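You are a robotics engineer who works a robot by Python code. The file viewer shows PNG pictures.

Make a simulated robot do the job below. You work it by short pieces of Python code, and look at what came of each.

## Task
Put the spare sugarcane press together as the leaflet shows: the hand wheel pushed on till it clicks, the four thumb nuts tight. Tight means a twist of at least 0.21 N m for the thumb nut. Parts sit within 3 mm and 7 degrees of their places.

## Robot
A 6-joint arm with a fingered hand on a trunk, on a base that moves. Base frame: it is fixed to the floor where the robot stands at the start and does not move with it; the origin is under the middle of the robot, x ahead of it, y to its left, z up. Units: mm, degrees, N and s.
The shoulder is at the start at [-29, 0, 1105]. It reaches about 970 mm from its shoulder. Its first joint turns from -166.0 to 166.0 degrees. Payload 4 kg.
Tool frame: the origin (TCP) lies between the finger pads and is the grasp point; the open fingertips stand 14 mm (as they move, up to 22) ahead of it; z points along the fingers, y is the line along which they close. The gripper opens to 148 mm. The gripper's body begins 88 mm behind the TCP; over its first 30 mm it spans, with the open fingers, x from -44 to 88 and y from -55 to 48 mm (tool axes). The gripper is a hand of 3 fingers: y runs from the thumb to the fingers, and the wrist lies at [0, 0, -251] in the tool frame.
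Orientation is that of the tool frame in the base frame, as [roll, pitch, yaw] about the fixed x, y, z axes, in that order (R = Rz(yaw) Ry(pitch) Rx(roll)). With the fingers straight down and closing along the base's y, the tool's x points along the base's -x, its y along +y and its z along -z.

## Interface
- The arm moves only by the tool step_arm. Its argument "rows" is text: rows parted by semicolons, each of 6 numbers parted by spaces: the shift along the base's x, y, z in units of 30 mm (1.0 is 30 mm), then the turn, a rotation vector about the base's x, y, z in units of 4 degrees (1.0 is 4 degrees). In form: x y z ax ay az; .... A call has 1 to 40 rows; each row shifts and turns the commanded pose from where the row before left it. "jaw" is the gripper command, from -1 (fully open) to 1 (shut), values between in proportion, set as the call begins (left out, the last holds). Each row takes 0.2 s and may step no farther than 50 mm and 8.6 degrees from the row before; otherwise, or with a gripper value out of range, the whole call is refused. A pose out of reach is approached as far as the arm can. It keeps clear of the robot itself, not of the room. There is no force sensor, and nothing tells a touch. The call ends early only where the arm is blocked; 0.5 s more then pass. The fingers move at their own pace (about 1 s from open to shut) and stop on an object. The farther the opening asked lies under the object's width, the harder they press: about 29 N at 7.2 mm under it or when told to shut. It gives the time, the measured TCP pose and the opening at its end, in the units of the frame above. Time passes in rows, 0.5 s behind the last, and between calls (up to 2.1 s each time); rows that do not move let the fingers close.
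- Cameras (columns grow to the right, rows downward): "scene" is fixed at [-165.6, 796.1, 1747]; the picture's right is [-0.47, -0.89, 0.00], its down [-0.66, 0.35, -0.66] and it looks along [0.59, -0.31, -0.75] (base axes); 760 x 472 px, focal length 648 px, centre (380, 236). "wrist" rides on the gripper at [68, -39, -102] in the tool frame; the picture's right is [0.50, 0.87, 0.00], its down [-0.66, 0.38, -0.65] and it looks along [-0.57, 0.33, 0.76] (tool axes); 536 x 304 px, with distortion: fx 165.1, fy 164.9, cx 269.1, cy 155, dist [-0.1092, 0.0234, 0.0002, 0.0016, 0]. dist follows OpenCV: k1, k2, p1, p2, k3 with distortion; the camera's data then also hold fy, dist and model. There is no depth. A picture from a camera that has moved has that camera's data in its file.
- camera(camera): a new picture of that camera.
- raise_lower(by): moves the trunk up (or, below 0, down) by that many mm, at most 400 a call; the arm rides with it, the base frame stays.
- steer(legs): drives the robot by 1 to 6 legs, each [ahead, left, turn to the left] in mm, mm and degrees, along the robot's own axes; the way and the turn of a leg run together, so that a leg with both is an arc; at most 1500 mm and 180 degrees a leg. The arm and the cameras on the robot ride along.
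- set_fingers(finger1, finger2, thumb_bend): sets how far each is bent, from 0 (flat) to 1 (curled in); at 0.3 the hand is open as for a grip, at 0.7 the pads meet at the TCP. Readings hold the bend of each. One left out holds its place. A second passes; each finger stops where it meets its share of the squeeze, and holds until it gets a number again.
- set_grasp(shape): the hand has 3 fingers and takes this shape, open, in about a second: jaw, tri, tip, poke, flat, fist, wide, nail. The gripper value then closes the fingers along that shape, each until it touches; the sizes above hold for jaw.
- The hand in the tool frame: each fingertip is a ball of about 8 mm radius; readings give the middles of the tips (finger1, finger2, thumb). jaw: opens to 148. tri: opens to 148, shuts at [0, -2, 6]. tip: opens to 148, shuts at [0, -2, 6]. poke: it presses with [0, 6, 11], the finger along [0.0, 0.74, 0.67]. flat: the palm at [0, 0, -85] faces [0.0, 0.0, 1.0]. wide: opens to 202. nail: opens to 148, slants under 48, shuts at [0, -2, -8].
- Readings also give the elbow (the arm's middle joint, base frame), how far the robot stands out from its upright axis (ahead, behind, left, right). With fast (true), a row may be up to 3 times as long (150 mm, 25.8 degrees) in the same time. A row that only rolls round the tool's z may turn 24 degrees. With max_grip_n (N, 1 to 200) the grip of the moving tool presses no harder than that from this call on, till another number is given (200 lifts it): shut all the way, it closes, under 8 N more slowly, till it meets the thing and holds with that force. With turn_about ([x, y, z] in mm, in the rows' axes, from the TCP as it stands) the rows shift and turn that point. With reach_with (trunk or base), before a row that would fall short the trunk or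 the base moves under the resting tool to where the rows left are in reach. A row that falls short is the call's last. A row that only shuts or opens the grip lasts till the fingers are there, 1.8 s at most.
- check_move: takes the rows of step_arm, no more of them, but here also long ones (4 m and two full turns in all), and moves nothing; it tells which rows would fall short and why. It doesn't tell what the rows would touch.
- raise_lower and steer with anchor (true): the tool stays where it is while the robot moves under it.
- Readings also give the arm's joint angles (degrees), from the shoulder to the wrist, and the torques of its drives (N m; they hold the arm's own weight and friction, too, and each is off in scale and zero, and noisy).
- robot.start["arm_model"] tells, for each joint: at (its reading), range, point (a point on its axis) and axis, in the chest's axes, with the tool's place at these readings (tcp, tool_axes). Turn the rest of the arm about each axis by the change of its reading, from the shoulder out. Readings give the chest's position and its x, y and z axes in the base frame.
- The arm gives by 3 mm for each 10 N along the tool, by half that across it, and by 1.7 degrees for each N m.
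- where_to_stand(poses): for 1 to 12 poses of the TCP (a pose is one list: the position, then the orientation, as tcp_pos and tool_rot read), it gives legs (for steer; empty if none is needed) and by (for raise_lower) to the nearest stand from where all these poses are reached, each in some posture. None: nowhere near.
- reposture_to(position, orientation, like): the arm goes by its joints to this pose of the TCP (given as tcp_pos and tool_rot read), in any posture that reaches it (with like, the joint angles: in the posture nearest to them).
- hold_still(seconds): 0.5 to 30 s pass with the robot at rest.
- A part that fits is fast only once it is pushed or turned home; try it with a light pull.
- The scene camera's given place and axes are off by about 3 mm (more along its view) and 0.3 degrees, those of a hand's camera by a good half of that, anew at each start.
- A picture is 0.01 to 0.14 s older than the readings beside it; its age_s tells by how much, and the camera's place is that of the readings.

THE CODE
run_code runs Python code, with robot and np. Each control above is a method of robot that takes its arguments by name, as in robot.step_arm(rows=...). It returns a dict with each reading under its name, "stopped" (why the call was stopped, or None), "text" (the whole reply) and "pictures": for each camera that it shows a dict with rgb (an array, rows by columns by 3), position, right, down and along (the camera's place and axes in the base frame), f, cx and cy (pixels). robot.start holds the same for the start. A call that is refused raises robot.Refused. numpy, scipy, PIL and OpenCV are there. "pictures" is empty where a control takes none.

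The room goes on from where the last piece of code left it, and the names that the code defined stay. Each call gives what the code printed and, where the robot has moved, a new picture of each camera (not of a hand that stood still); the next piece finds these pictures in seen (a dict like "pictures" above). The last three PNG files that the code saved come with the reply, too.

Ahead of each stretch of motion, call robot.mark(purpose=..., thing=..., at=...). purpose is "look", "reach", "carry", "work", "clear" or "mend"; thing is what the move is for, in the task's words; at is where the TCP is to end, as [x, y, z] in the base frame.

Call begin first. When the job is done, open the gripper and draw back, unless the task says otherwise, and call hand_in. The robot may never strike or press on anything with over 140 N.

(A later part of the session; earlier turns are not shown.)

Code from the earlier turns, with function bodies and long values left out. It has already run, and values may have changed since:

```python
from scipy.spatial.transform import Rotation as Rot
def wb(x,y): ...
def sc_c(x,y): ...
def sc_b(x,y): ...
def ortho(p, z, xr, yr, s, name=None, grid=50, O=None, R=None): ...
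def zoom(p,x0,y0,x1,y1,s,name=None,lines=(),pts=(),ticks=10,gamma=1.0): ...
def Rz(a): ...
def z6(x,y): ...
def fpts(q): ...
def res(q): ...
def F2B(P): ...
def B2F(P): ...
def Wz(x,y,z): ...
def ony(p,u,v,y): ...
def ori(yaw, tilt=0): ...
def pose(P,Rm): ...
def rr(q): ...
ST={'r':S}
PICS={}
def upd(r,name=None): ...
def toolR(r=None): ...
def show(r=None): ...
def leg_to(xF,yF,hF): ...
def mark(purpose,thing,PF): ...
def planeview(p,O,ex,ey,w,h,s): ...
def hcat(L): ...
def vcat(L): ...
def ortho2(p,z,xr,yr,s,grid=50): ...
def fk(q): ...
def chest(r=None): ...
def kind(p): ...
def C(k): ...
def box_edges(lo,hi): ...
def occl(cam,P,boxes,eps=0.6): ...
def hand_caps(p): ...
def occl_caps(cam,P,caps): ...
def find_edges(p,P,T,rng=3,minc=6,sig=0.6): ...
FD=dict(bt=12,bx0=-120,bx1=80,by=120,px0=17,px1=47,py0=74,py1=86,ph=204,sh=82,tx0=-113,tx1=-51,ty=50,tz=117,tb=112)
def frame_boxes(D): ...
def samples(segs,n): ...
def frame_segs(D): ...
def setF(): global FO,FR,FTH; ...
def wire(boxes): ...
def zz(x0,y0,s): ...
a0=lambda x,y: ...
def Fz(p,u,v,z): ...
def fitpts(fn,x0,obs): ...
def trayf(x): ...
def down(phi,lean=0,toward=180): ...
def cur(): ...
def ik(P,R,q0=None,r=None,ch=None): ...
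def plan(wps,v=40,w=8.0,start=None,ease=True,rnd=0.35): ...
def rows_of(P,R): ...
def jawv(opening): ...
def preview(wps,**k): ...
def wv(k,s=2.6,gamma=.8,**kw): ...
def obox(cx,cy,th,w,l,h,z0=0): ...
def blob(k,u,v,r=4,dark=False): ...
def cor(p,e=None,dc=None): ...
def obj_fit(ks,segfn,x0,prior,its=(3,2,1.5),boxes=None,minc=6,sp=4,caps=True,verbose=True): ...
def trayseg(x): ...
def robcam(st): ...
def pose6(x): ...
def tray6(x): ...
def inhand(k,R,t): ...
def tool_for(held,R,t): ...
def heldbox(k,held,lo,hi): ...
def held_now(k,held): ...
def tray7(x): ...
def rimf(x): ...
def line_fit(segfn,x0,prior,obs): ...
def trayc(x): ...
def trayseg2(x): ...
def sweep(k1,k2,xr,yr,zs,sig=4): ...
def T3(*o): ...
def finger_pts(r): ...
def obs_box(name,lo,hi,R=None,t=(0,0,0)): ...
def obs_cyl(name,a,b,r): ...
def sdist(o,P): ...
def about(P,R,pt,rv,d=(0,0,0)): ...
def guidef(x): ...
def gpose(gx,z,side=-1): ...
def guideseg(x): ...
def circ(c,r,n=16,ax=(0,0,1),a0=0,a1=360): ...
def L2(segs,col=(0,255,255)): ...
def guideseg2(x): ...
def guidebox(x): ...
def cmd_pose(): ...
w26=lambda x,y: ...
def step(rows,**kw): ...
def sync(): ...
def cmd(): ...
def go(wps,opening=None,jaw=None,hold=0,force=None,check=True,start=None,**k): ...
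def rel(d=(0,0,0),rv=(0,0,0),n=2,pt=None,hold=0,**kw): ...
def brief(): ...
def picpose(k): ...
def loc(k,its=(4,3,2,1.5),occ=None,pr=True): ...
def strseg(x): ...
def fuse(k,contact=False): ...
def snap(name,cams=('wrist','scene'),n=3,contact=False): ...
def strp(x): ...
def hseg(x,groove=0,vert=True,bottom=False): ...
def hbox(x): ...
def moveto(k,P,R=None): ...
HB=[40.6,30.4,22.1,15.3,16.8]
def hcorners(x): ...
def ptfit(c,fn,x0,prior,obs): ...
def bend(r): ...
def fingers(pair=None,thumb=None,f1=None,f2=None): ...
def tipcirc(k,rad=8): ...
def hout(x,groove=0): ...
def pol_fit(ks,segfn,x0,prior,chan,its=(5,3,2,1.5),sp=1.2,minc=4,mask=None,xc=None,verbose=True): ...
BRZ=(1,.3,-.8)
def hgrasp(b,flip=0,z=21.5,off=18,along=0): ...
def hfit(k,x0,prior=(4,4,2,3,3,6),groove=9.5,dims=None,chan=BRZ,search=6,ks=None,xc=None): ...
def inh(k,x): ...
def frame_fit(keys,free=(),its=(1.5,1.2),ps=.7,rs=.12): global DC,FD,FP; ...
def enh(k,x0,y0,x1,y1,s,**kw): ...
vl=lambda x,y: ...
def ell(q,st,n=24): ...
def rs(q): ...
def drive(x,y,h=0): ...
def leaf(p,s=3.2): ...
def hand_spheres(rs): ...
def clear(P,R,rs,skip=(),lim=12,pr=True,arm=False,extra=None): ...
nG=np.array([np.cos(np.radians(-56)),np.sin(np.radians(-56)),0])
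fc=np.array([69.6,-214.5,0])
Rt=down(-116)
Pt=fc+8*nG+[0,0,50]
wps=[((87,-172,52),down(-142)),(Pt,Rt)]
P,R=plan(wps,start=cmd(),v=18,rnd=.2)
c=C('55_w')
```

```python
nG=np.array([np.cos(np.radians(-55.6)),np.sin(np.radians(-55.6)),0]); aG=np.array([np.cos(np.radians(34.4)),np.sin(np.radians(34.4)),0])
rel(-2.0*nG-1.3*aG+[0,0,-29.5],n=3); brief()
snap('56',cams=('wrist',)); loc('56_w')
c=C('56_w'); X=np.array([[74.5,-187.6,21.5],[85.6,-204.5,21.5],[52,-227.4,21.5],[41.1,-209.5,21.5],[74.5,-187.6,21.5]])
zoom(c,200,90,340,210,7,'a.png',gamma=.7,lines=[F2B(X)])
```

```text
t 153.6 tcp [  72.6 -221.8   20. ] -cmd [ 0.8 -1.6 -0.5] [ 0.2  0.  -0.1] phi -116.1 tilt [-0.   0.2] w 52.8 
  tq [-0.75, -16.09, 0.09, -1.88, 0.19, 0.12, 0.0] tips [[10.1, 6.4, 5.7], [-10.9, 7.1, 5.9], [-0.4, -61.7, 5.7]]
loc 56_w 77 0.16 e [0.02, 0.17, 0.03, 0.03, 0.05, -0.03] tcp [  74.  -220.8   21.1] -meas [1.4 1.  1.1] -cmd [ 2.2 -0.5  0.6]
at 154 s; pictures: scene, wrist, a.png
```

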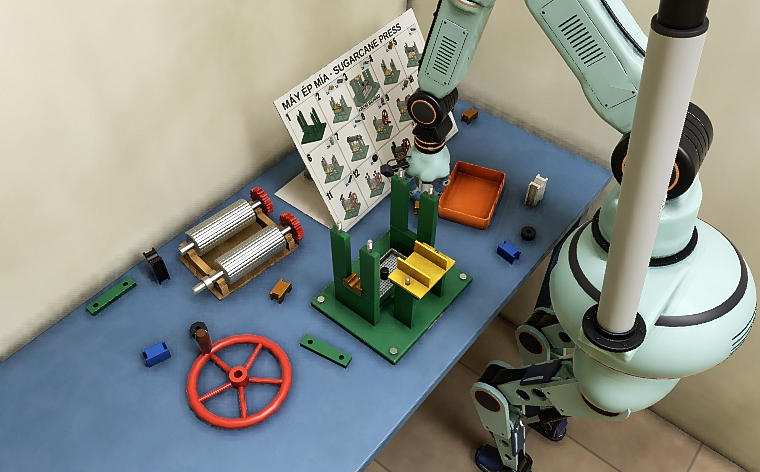

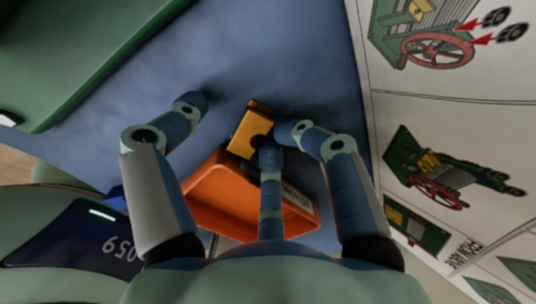

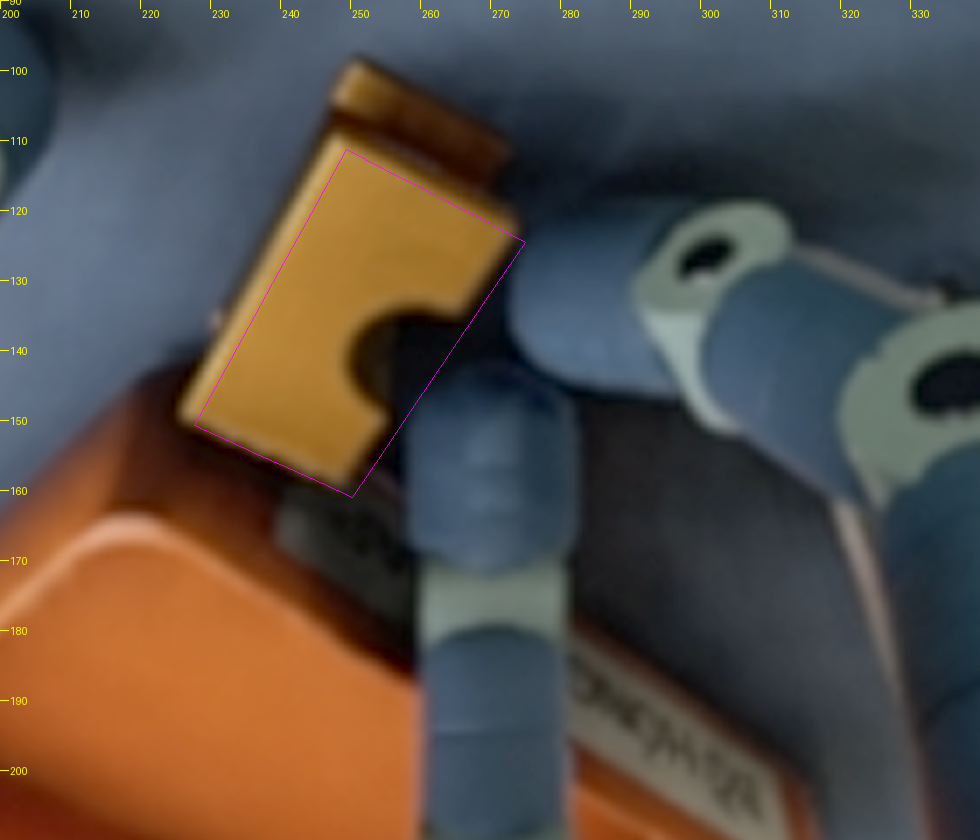

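```python
P0,R0=cmd()
pts=[(3.3,2.8),(12.7,12),(21.5,17),(28,18.7)]
go([(P0-u*nG+[0,0,z],R0) for u,z in pts],v=5,rnd=.2,hold=1); brief()
snap('57',cams=('wrist',)); loc('57_w')
zoom(C('57_w'),190,70,340,210,7,'a.png',gamma=.7)
```

```text
t 155.7 tcp [  57.2 -196.8   39.2] -cmd [1.1 0.3 0. ] [ 0.2  0.  -0.2] phi -116.2 tilt [-0.   0.2] w 53.2 
  tq [-1.05, -15.08, 0.11, -2.54, 0.16, 0.08, -0.01] tips [[10.1, 6.4, 5.7], [-10.9, 7.1, 5.9], [-0.4, -61.7, 5.7]]
loc 57_w 137 0.26 e [-0.15, -0.29, 0.94, 0.09, -0.04, 0.0] tcp [  56.6 -197.5   39.4] -meas [-0.6 -0.7  0.2] -cmd [ 0.6 -0.4  0.2]
at 156 s; pictures: scene, wrist, a.png
```

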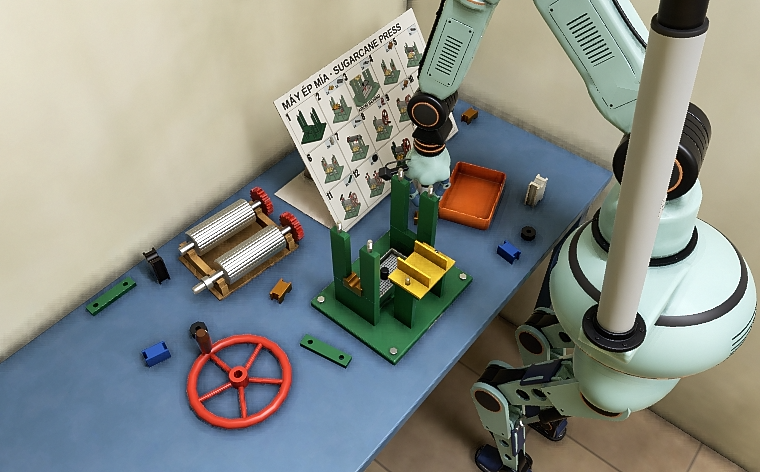

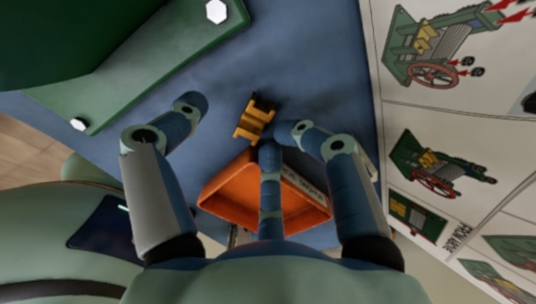

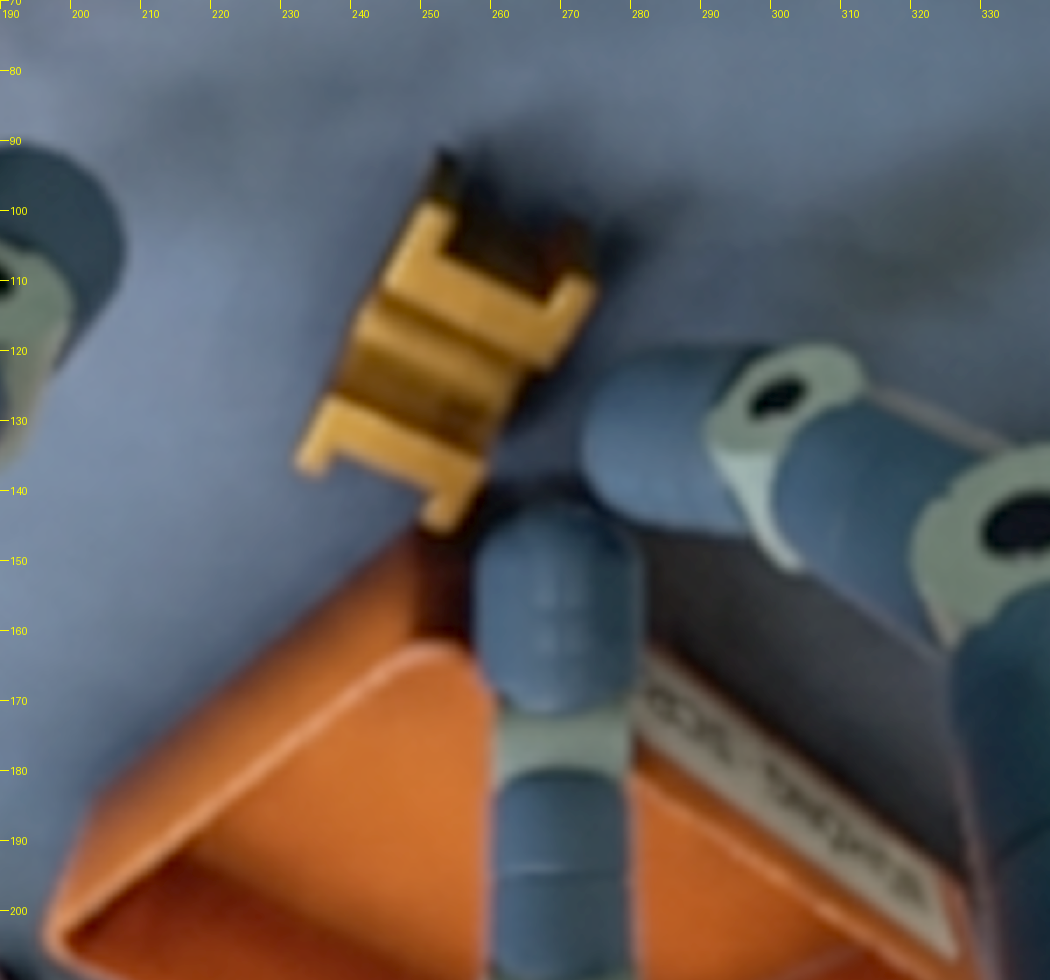

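```python
x0=np.r_[51,-188,0,0,0,34.4,40,30,21.8,15,20.5]
b=pol_fit(['57_w'],lambda x:hout(x,8.5),x0,[4,4,.05,.2,.2,6,1,1,1,1,.3],BRZ,its=(4,3,2,1.5,1.2))
zoom(C('57_w'),220,80,300,160,12,'a.png',gamma=.7,lines=L2(hseg(b,8)))
Pg,Rg=hgrasp(b,1,22,17.8,11); print(Pg,Rg[:,1]); clear([Pg],[Rg],(9,9,43),lim=20)
print(HB)
```

```text
fit [  49.14 -186.2    -0.      0.     -0.01   35.95   39.77   29.84   21.72   15.     20.49] [(23, 0.03)]
[  47.6 -165.3   22. ] [-0.6  0.8  0. ]
clear: [('table', 3.5, 'f1d', 0)]
[40.6, 30.4, 22.1, 15.3, 16.8]
at 156 s; pictures: a.png
```

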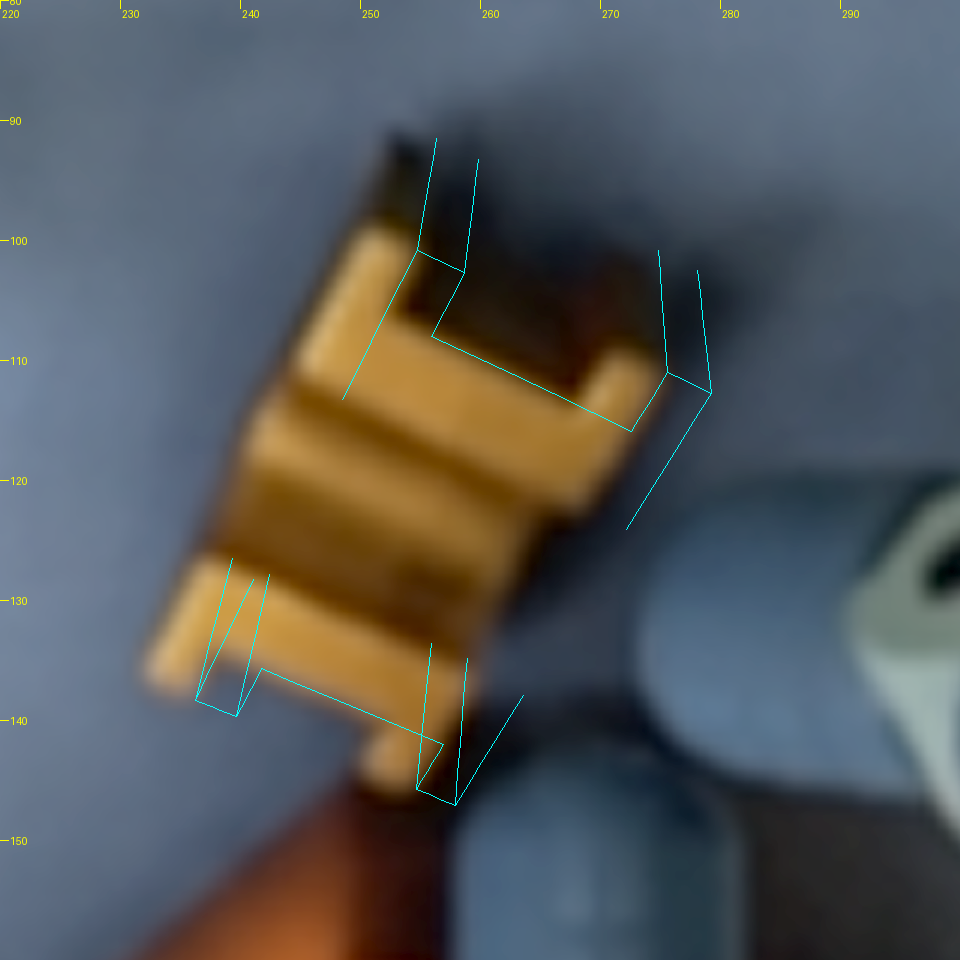

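```python
HB=[40,30,21.8,15,20.4]
b=hfit('57_w',np.r_[48,-183,0,0,0,35,HB],prior=(4,4,.05,.2,.2,6),groove=8.5,dims=HB,search=4)
b=pol_fit(['57_w'],lambda x:hout(x,8.5),b,[4,4,.05,.2,.2,6,1,1,1,1,.3],(1,.3,-.8),its=(1.5,1.2))
zoom(C('57_w'),220,80,300,160,12,'a.png',gamma=.7,lines=L2(hseg(b,8)))
for al in(11,-11):
    Pg,Rg=hgrasp(b,0,22,17.8,al); print(Pg,Rg[:,1]); clear([Pg],[Rg],(9,9,43),lim=20)
    Pg,Rg=hgrasp(b,1,22,17.8,al); print(Pg,Rg[:,1]); clear([Pg],[Rg],(9,9,43),lim=20)
```

```text
fit [  46.87 -183.15   -0.     -0.06   -0.09   35.25   39.99   29.99   21.85   14.97   20.4 ] [(84, 0.12)]
fit [  46.86 -183.14   -0.     -0.07   -0.06   35.25   39.57   29.91   22.05   13.98   20.38] [(84, 0.06)]
[  66.1 -191.3   22. ] [ 0.6 -0.8  0. ]
clear: [('table', 3.5, 'f1d', 0), ('orange', 12.1, 'f2m', 0)]
[  45.6 -162.3   22. ] [-0.6  0.8  0. ]
clear: [('table', 3.5, 'f1d', 0)]
[  48.1 -204.    22. ] [ 0.6 -0.8  0. ]
clear: [('orange', -7.2, 'f2d', 0), ('table', 3.5, 'f1d', 0)]
[  27.6 -175.    22. ] [-0.6  0.8  0. ]
clear: [('orange', 3.3, 'thd', 0), ('table', 3.5, 'f1d', 0)]
at 156 s; pictures: a.png
```

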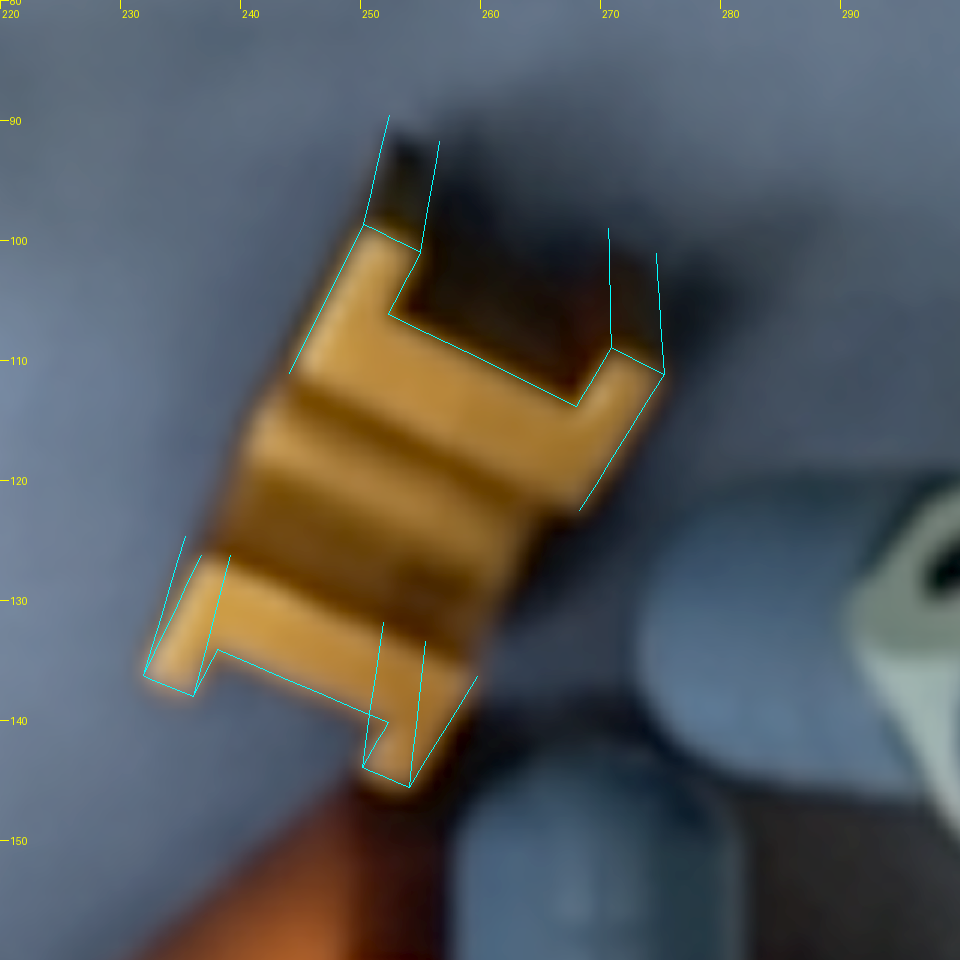

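```python
HB=[39.7,29.9,22.0,14.1,20.4]; b2=np.r_[b[:2],0,0,0,b[5],HB]
Pg,Rg=hgrasp(b2,0,22,19.5,10)
Pc,Rc=moveto('57_w',Pg,Rg); print(Pc-Pg)
mark('reach','lower bearing block',Pg)
go([(Pc+[0,0,16],Rc),(Pc+[0,0,0.5],Rc)],v=10,rnd=.2); fingers(pair=9,thumb=45); brief()
snap('58',cams=('wrist',)); loc('58_w')
b=hfit('58_w',b2,prior=(2,2,1,.2,.2,3),groove=8.5,dims=HB,search=2)
print(inhand('58_w',*pose6(b))[1])
zoom(C('58_w'),200,90,320,190,9,'a.png',gamma=.7,lines=L2(hseg(b,8)))
```

```text
[-0.6  0.4 -0.2]
t 157.7 tcp [  66.7 -193.6   23.8] -cmd [ 1.  -0.6  1.5] [-0.1 -0.2 -0. ] phi -114.6 tilt [ 0.3 -0.2] w 35.9 
  tq [-1.08, -15.75, 0.27, -2.66, 0.11, 0.04, 0.03] tips [[7.9, 4.9, 5.8], [-8.9, 5.0, 5.6], [0.4, -45.2, 5.8]]
loc 58_w 135 0.18 e [0.07, 0.28, 1.82, 0.08, -0.07, -0.05] tcp [  66.3 -193.5   22.1] -meas [-0.4  0.1 -1.7] -cmd [ 0.6 -0.5 -0.2]
fit [  47.51 -182.35   -0.14   -0.05    0.06   35.09   39.69   29.91   22.01   14.08   20.4 ] [(86, 0.09)]
[ -8.9 -20.1  22.1]
at 158 s; pictures: scene, wrist, a.png
```

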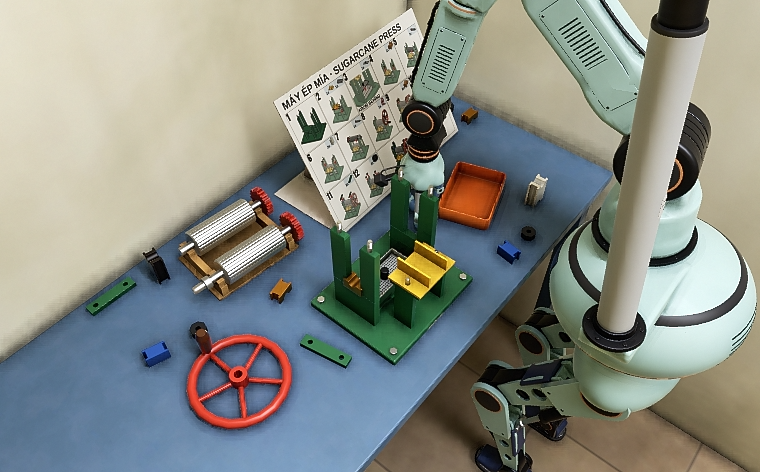

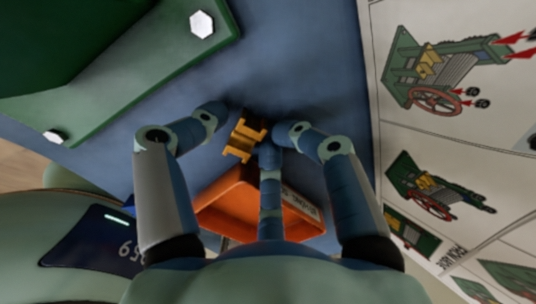

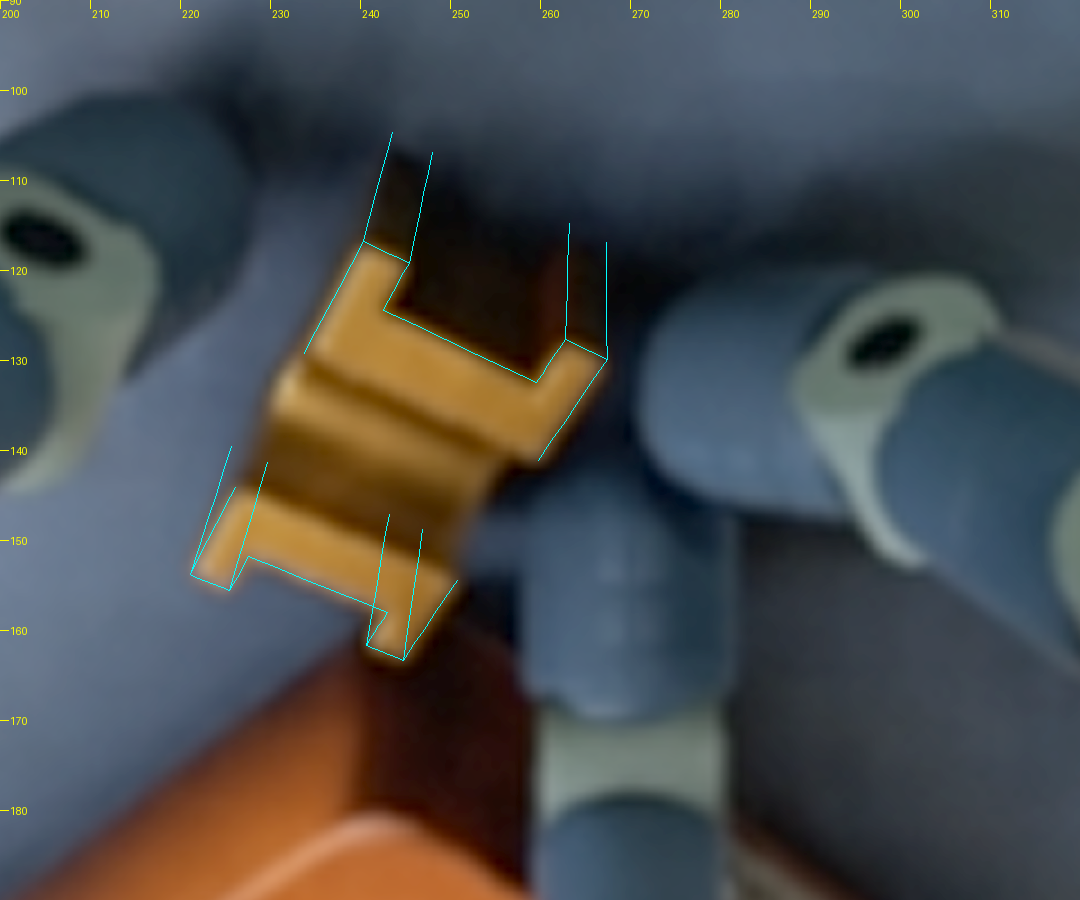

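```python
ks=[k for k in PICS if k.endswith('_w')]
print(ks[-26:]); print([ (k,type(v)) for k,v in PICS['44_w'].items()])
for k in ks[-26:]:
    print(k,B2F(PICS[k]['tcp']),PICS[k].get('tips'))
```

```text
['33_w', '34_w', '35_w', '36_w', '37_w', '38_w', '39_w', '40_w', '41_w', '42_w', '43_w', '44_w', '45_w', '46_w', '47_w', '48_w', '49_w', '50_w', '51_w', '52_w', '53_w', '54_w', '55_w', '56_w', '57_w', '58_w']
[('position', <class 'numpy.ndarray'>), ('right', <class 'numpy.ndarray'>), ('down', <class 'numpy.ndarray'>), ('along', <class 'numpy.ndarray'>), ('f', <class 'float'>), ('cx', <class 'float'>), ('cy', <class 'float'>), ('fy', <class 'float'>), ('dist', <class 'numpy.ndarray'>), ('model', <class 'str'>), ('age_s', <class 'float'>), ('rgb', <class 'numpy.ndarray'>), ('tcp', <class 'numpy.ndarray'>), ('rot', <class 'numpy.ndarray'>), ('tips', <class 'numpy.ndarray'>), ('cmd', <class 'tuple'>), ('e', <class 'numpy.ndarray'>), ('occ', <class 'list'>)]
33_w [127.4  50.1  17.2] [[ 12.2   6.2   2.8]
 [-15.8  11.3   5.6]
 [ -0.3 -16.8   5.1]]
34_w [135.7  55.9  41.5] [[ 24.2  14.6   4.3]
 [-24.7  14.1   5.5]
 [  0.4 -40.    5.5]]
35_w [120.9  51.   16. ] [[ 23.9  13.4   7.6]
 [-19.   12.7   6.6]
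 [  0.2 -26.3   6.1]]
36_w [115.8  46.9  18.5] [[ 16.8   9.5   7.5]
 [-14.2   8.6   7.8]
 [ -0.1 -27.1   4.9]]
37_w [117.9  47.7  42.1] [[ 13.8   9.    9.1]
 [-12.9   9.    8.6]
 [ -0.4 -26.5   7.3]]
38_w [  0.3  71.9 232.1] [[ 13.6   6.9   8.1]
 [-10.6   6.8   7.6]
 [ -0.7 -26.6   6.3]]
39_w [128.7   3.9  59.8] [[  9.7   4.8   5.8]
 [ -8.2   6.    6.5]
 [ -0.1 -43.3   5.7]]
40_w [122.9   4.7  23.3] [[  6.4   4.9   2.9]
 [ -6.7   5.1   3.5]
 [  0.2 -28.   12.5]]
41_w [123.5   5.   22. ] [[  5.    9.1   3.7]
 [ -6.    8.6   4.9]
 [  0.3 -22.5  10.3]]
42_w [123.6   3.1  37. ] [[  3.8   9.6   3.8]
 [ -5.7  10.1   4.9]
 [ -0.2 -21.8   9.7]]
43_w [ 12.5  84.9 232.4] [[  3.8   9.6   3.8]
 [ -6.1  10.2   4.3]
 [  0.2 -21.6   9.4]]
44_w [ 11.5  84.7 228.9] [[  3.8   9.6   3.8]
 [ -6.1  10.2   4.3]
 [  0.2 -21.6   9.4]]
45_w [  8.6  83.1 221.1] [[  3.8   9.6   3.8]
 [ -6.1  10.2   4.3]
 [  0.2 -21.6   9.4]]
46_w [  9.1  85.4 159.8] [[ 26.1  15.6   6. ]
 [-25.7  15.9   4.9]
 [  0.3 -31.9   6.1]]
47_w [ 69.2 -63.  269.8] [[ 27.6  15.6   5.9]
 [-27.   15.6   5.3]
 [ -0.1 -30.9   6.3]]
48_w [ 361.  -290.1  261.5] [[ 20.3  10.9   6.4]
 [-20.6  11.5   6.9]
 [ -0.9 -23.2   5.8]]
49_w [ 361.6 -289.   118.9] [[ 16.9  10.    6.3]
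 [-17.7   9.1   6. ]
 [ -0.1 -19.9   6.8]]
50_w [ 361.4 -286.6   42.3] [[ 31.5  18.6   5.6]
 [-32.7  18.3   5.8]
 [ -0.1 -37.4   6.6]]
51_w [ 361.3 -288.3   24.3] [[ 19.6   8.4   4.4]
 [-19.4   7.    4.4]
 [ -0.5  -0.9   2. ]]
52_w [ 360.8 -287.2   22.1] [[ 19.9   8.8   5.1]
 [-19.4   9.6   5.3]
 [ -0.1  -1.    2.2]]
53_w [ 360.1 -288.    48.7] [[ 19.9   8.8   5.1]
 [-19.8   7.7   5.2]
 [ -0.1  -1.    2.2]]
54_w [  86.9 -167.3   31.3] [[ 10.5   6.1   6.3]
 [-10.9   7.1   5.9]
 [  0.   -3.4   5.8]]
55_w [  75.  -221.    51.2] [[ 10.1   6.4   5.7]
 [-10.9   7.1   5.9]
 [ -0.6 -47.3   8.9]]
56_w [  72.6 -221.8   20. ] [[ 10.1   6.4   5.7]
 [-10.9   7.1   5.9]
 [ -0.4 -61.7   5.7]]
57_w [  57.2 -196.8   39.2] [[ 10.1   6.4   5.7]
 [-10.9   7.1   5.9]
 [ -0.4 -61.7   5.7]]
58_w [  66.7 -193.6   23.8] [[  7.9   4.9   5.8]
 [ -8.9   5.    5.6]
 [  0.4 -45.2   5.8]]
at 158 s; pictures: none, as the robot has not moved
```

```python
def hclose(force=20):
    upd(robot.set_fingers(finger1=.75,finger2=.75,thumb_bend=.68)); brief()
    step(['0 0 0 0 0 0'],jaw=1,max_grip_n=force); brief()
R=cmd()[1]
rel(-4.3*R[:,1]+1.5*R[:,0],n=1)
hclose()
mark('carry','lower bearing block',(10,-85,160))
rel((0,0,16),n=2); brief()
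snap('59',cams=('wrist',)); loc('59_w')
Pv,Rv=picpose('59_w'); x0=np.r_[Pv+Rv@[-10.5,-6,21],0,0,b[5],HB]
b=hfit('59_w',x0,prior=(3,3,2,3,3,6),groove=8.5,dims=HB,search=4)
held=inhand('59_w',*pose6(b)); print(held[1],Rot.from_matrix(held[0]).as_euler('xyz',degrees=True))
zoom(C('59_w'),200,90,320,190,9,'a.png',gamma=.7,lines=L2(hseg(b,8)))
```

```text
t 159.4 tcp [  64.9 -189.3   24.3] -cmd [ 0.5 -0.7  2.1] [-0.  -0.1 -0. ] phi -114.6 tilt [ 0.2 -0.1] w 19.7 
  tq [-0.75, -15.88, 0.31, -2.62, 0.13, 0.01, 0.01] tips [[6.5, 4.3, 3.6], [-6.4, 4.0, 3.5], [0.4, -30.1, 9.7]]
t 160.2 tcp [  65.  -189.4   24.1] -cmd [ 0.6 -0.8  1.9] [-0.1 -0.2 -0. ] phi -114.6 tilt [ 0.3 -0.2] w 15.8 
  tq [-1.12, -15.52, 0.14, -2.81, 0.01, 0.0, 0.06] tips [[6.1, 6.3, 4.7], [-5.0, 7.2, 3.9], [0.1, -24.1, 7.3]]
t 161.0 tcp [  64.4 -189.3   38.4] -cmd [-0.  -0.7  0.1] [-0.1 -0.2 -0. ] phi -114.6 tilt [ 0.3 -0.2] w 15.1 
  tq [-1.16, -15.27, 0.11, -3.13, 0.16, 0.12, 0.0] tips [[6.2, 7.6, 3.9], [-4.6, 9.0, 4.0], [0.1, -24.1, 7.3]]
loc 59_w 112 0.12 e [0.59, -0.39, 1.11, -0.02, -0.04, -0.04] tcp [  64.  -189.9   38. ] -meas [-0.4 -0.6 -0.4] -cmd [-0.4 -1.3 -0.2]
fit [  51.33 -187.91   15.17    2.1    -0.73   38.95   39.68   29.92   22.01   14.08   20.4 ] [(76, 0.16)]
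[-9.3 -9.1 22.8] [-177.5    0.6   -3.5]
at 161 s; pictures: scene, wrist, a.png
```

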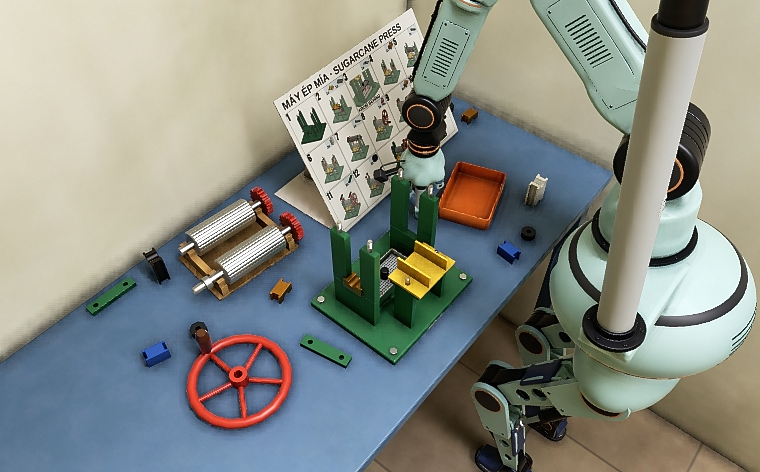

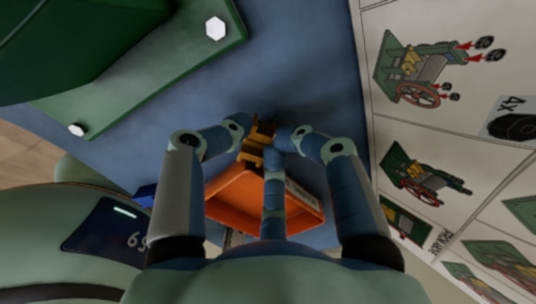

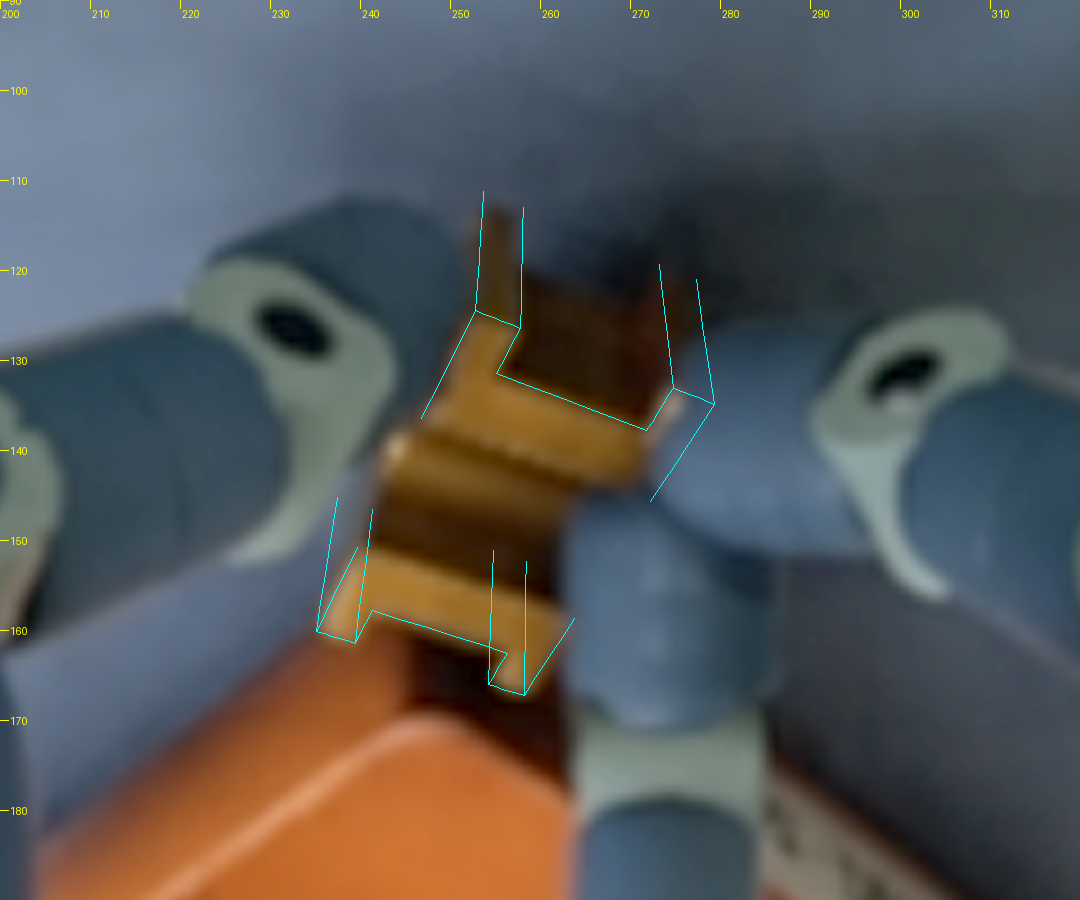

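```python
upd(robot.hold_still(seconds=3)); brief()
snap('60',cams=('wrist',)); loc('60_w')
b=hfit('60_w',b,prior=(3,3,2,3,3,6),groove=8.5,dims=HB,search=1)
held=inhand('60_w',*pose6(b)); print(held[1],Rot.from_matrix(held[0]).as_euler('xyz',degrees=True))
hcat([zoom(C(k),220,100,300,180,8,gamma=.7) for k in('59_w','60_w')]).save('a.png')
```

```text
t 164.0 tcp [  64.5 -189.2   38.1] -cmd [ 0.1 -0.7 -0.2] [-0.1 -0.2 -0. ] phi -114.6 tilt [ 0.3 -0.2] w 15.1 
  tq [-0.96, -15.63, 0.24, -2.91, 0.08, 0.04, 0.03] tips [[6.2, 7.6, 3.9], [-4.6, 9.0, 4.0], [0.1, -24.1, 7.3]]
loc 60_w 111 0.1 e [0.65, -0.4, 1.11, -0.02, -0.03, -0.03] tcp [  64.1 -189.9   37.8] -meas [-0.4 -0.6 -0.3] -cmd [-0.3 -1.3 -0.5]
fit [  51.25 -188.16   14.57    2.14   -0.49   38.85   39.68   29.92   22.01   14.08   20.4 ] [(76, 0.16)]
[-9.6 -9.  23.1] [-177.5    0.4   -3.4]
at 164 s; pictures: scene, wrist, a.png
```

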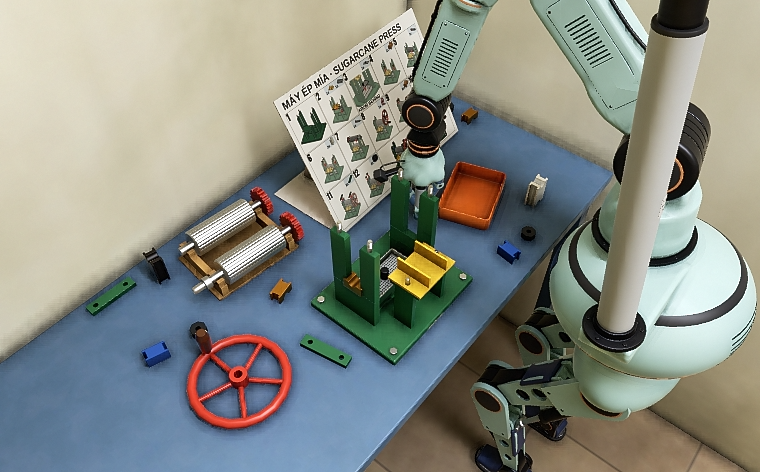

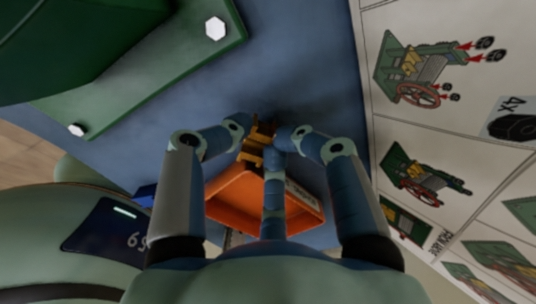

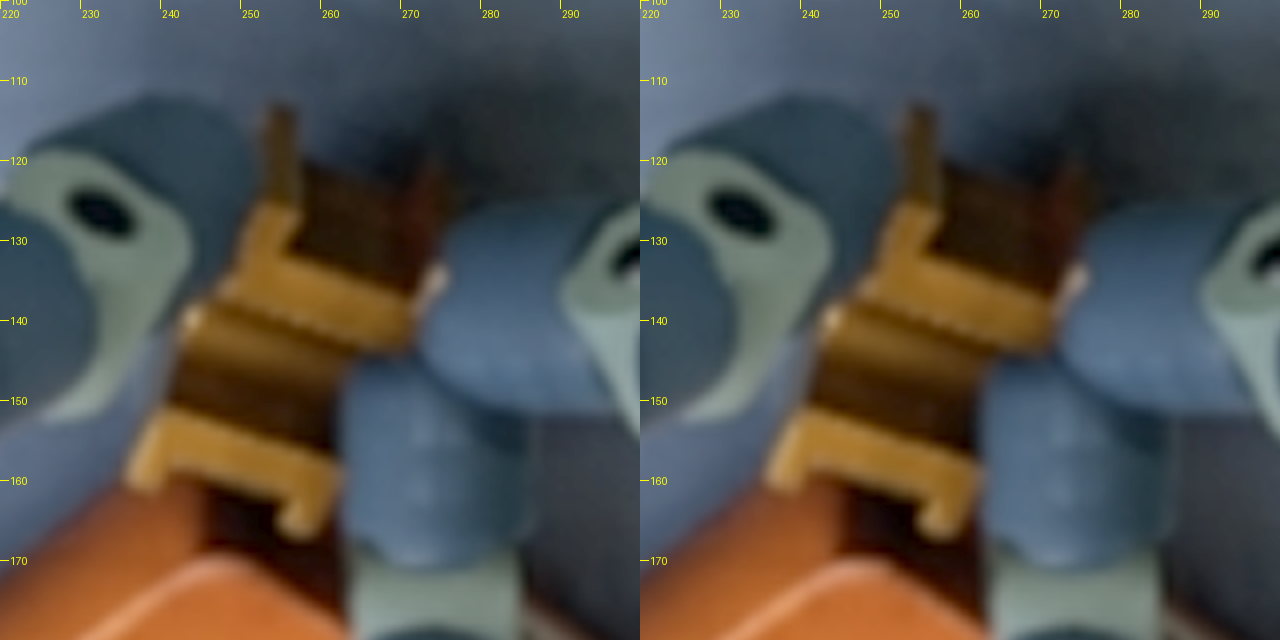

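```python
def hspheres(held,dims):
    Lf,Lb,W,Wn,H=dims; Q=np.array([[x,y,z] for x in np.linspace(-Lf/2+3,Lf/2-3,5) for y in(-W/2+3,W/2-3) for z in np.linspace(3,H-3,3)]); return Q@held[0].T+held[1],np.full(len(Q),3.5)
Rh=Rot.from_euler('xyz',[-179,0.3,-3.4],degrees=True).as_matrix(); held=(Rh,held[1])
Pi,Ri=tool_for(held,np.eye(3),(0,-79.2,213)); print(Pi)
wps=[((62,-186,110),down(-122)),(Pi+[8,-55,16],Ri),(Pi+[0,-10,14],Ri,20),(Pi,Ri,12)]
P,R=plan(wps,start=cmd(),v=30,w=6,rnd=.3); clear(P,R,(9,9,24),lim=20,arm=True,extra=hspheres(held,HB)); preview(wps,start=cmd())
go(wps,v=30,w=6,rnd=.3); brief()
def hmeas(k,held,dims,groove,chan=(1,.3,-.8),prior=(2,2,1.5,2,2,3),search=2,show=True,name='a.png',box=(190,70,350,220),s=7):
    loc(k); h=held_now(k,held); b=hfit(k,np.r_[h,dims],prior=prior,groove=groove,dims=dims,chan=chan,search=search); hn=inhand(k,*pose6(b))
    print('in hand',hn[1],Rot.from_matrix(hn[0]).as_euler('xyz',degrees=True))
    if show: zoom(C(k),*box,s,name,gamma=.7,lines=L2(hseg(b,groove))+wire(frame_boxes(FD)))
    return b,hn
snap('61',cams=('wrist',)); b,hn=hmeas('61_w',held,HB,8.5)
```

```text
[  9.1 -88.4 236.2]
clear: [('orange', 2.6, 'held', 1), ('studRB', 6.2, 'f1d', 14), ('postRB', 7.2, 'held', 14), ('postRF', 7.2, 'held', 14), ('studRF', 7.7, 'held', 12), ('table', 14.4, 'held', 0)]
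12 rows; qmin [-31.4  -0.7   0.  125.3  -7.3  14.6  72.9] qmax [-11.7  30.2   0.  128.9  -4.7  47.4 129.4] end [-31.4   2.8   0.  125.4  -7.3  45.5 129.4] err 0.0
t 167.1 tcp [  8.8 -87.8 237.1] -cmd [-0.4  0.5  0.9] [ 0.  -0.1  0. ] phi -153.4 tilt [-0.2 -1. ] w 15.1 
  tq [-0.91, -10.71, 0.25, -6.17, 0.18, -0.06, 0.0] tips [[6.2, 7.6, 3.9], [-4.6, 9.0, 4.0], [0.1, -24.1, 7.3]]
loc 61_w 429 0.28 e [-0.05, -0.33, 1.69, 0.1, 0.09, -0.13] tcp [  9.5 -88.7 237.6] -meas [ 0.8 -0.9  0.5] -cmd [ 0.4 -0.3  1.4]
fit [  1.13 -79.66 214.18   1.98  -2.38   0.76  39.7   29.9   22.    14.11  20.4 ] [(70, 0.12)]
in hand [-8.9 -8.9 23.3] [-177.     2.6   -4.1]
at 167 s; pictures: scene, wrist, a.png
```

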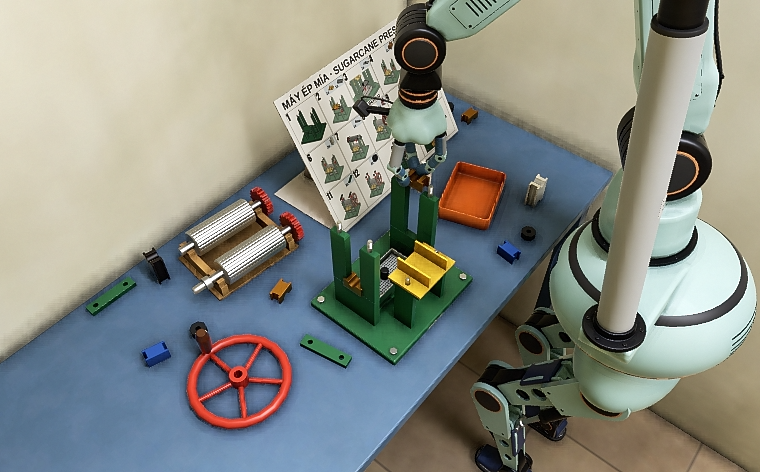

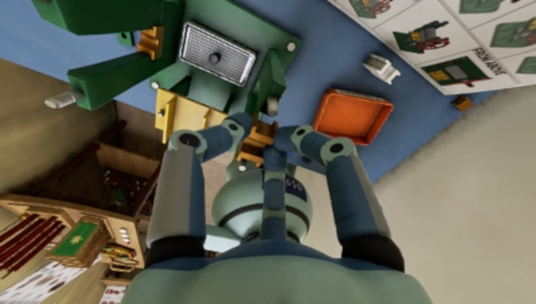

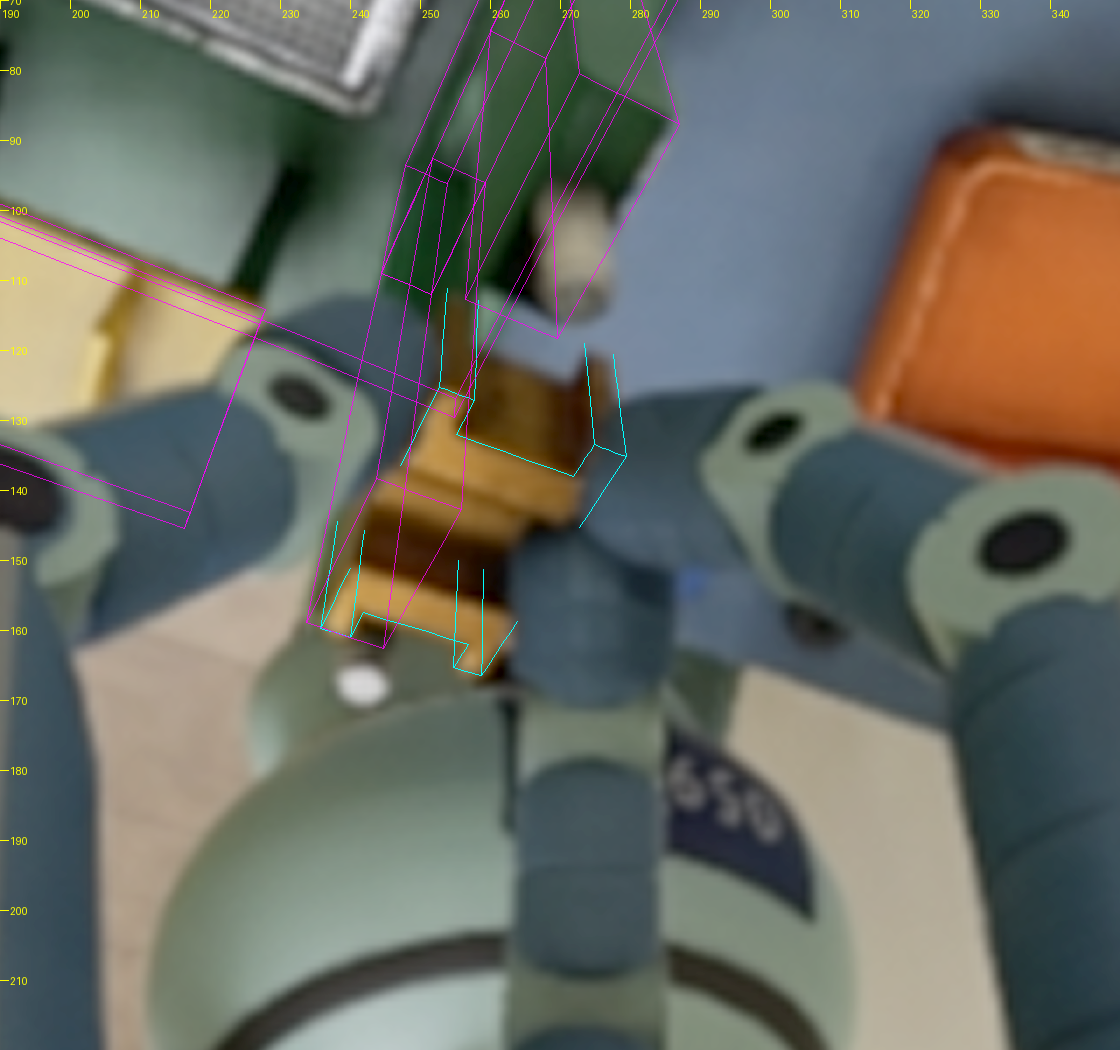

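```python
print(FD)
def ptop(sy,z=None):
    z=205.4 if z is None else z; S=[]
    for sx in(1,-1):
        q=[(sx*15.6,sy*72.6,z),(sx*46.9,sy*72.6,z),(sx*46.9,sy*85.8,z),(sx*15.6,sy*85.8,z)]
        S+=[(np.array(q[i]),np.array(q[(i+1)%4])) for i in range(4)]
    return S
c=C('61_w')
hcat([zoom(c,240,75,295,145,12,gamma=.55),zoom(c,240,75,295,145,12,gamma=.55,lines=L2(hseg(b,8.5,bottom=True))+L2(ptop(-1),(255,0,255)))]).save('a.png')
zoom(C('61_s'),385,160,445,220,14,'b.png',gamma=.7,lines=L2(hseg(b,8.5,bottom=True))+L2(ptop(-1),(255,0,255))) if '61_s' in PICS else None
```

```text
{'bt': 11.86, 'bx0': -120.0, 'bx1': 80.0, 'by': 120.0, 'px0': 15.59, 'px1': 46.93, 'py0': 72.61, 'py1': 85.76, 'ph': 205.4, 'sh': 81.95, 'tx0': -112.76, 'tx1': -51.0, 'ty': 50.17, 'tz': 118.58, 'tb': 112.0}
at 167 s; pictures: a.png
```

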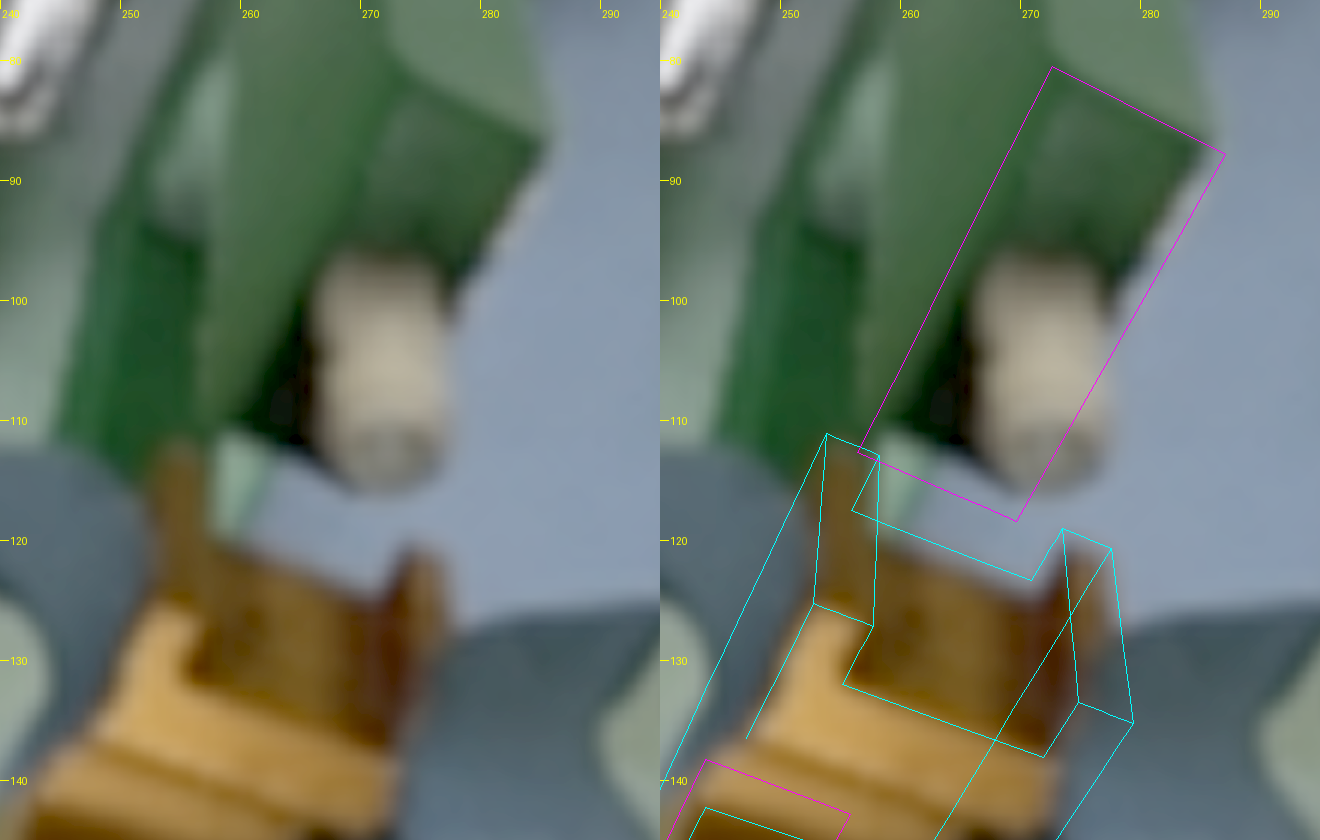

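```python
P0,R0=cmd(); pt=np.array([0,-79.2,214.])
P1,R1=about(P0,R0,pt,(-0.5,0,-0.7),(-0.4,0.7,-5)); P2=P1+[0,0,-12]
go([(P1,R1),(P2,R1)],v=5,rnd=.1); brief()
snap('62',cams=('wrist',)); b,hn=hmeas('62_w',held,HB,8.5,prior=(2,2,1.5,1,1,3),show=False)
c=C('62_w')
hcat([zoom(c,225,85,305,175,8,gamma=.55),zoom(c,225,85,305,175,8,gamma=.55,lines=L2(hseg(b,8.5,bottom=False))+L2(ptop(-1),(255,0,255)))]).save('a.png')
```

```text
t 168.6 tcp [  9.2 -87.9 222. ] -cmd [ 0.6 -0.3  2.7] [ 0. -0.  0.] phi -154.1 tilt [-0.3 -1.5] w 15.1 
  tq [-1.48, -10.75, 0.11, -5.58, -0.06, 0.04, 0.07] tips [[6.2, 7.6, 3.9], [-4.6, 9.0, 4.0], [0.1, -24.1, 7.3]]
loc 62_w 392 0.25 e [-0.59, 1.47, 0.57, 0.19, 0.05, 0.06] tcp [  9.9 -88.1 222.5] -meas [ 0.7 -0.3  0.5] -cmd [ 1.3 -0.6  3.2]
fit [ -0.18 -79.53 197.41   1.43  -0.28  -0.07  39.69  29.91  21.97  14.12  20.4 ] [(71, 0.13)]
in hand [-10.5  -8.5  24.9] [-177.2    0.7   -4. ]
at 169 s; pictures: scene, wrist, a.png
```

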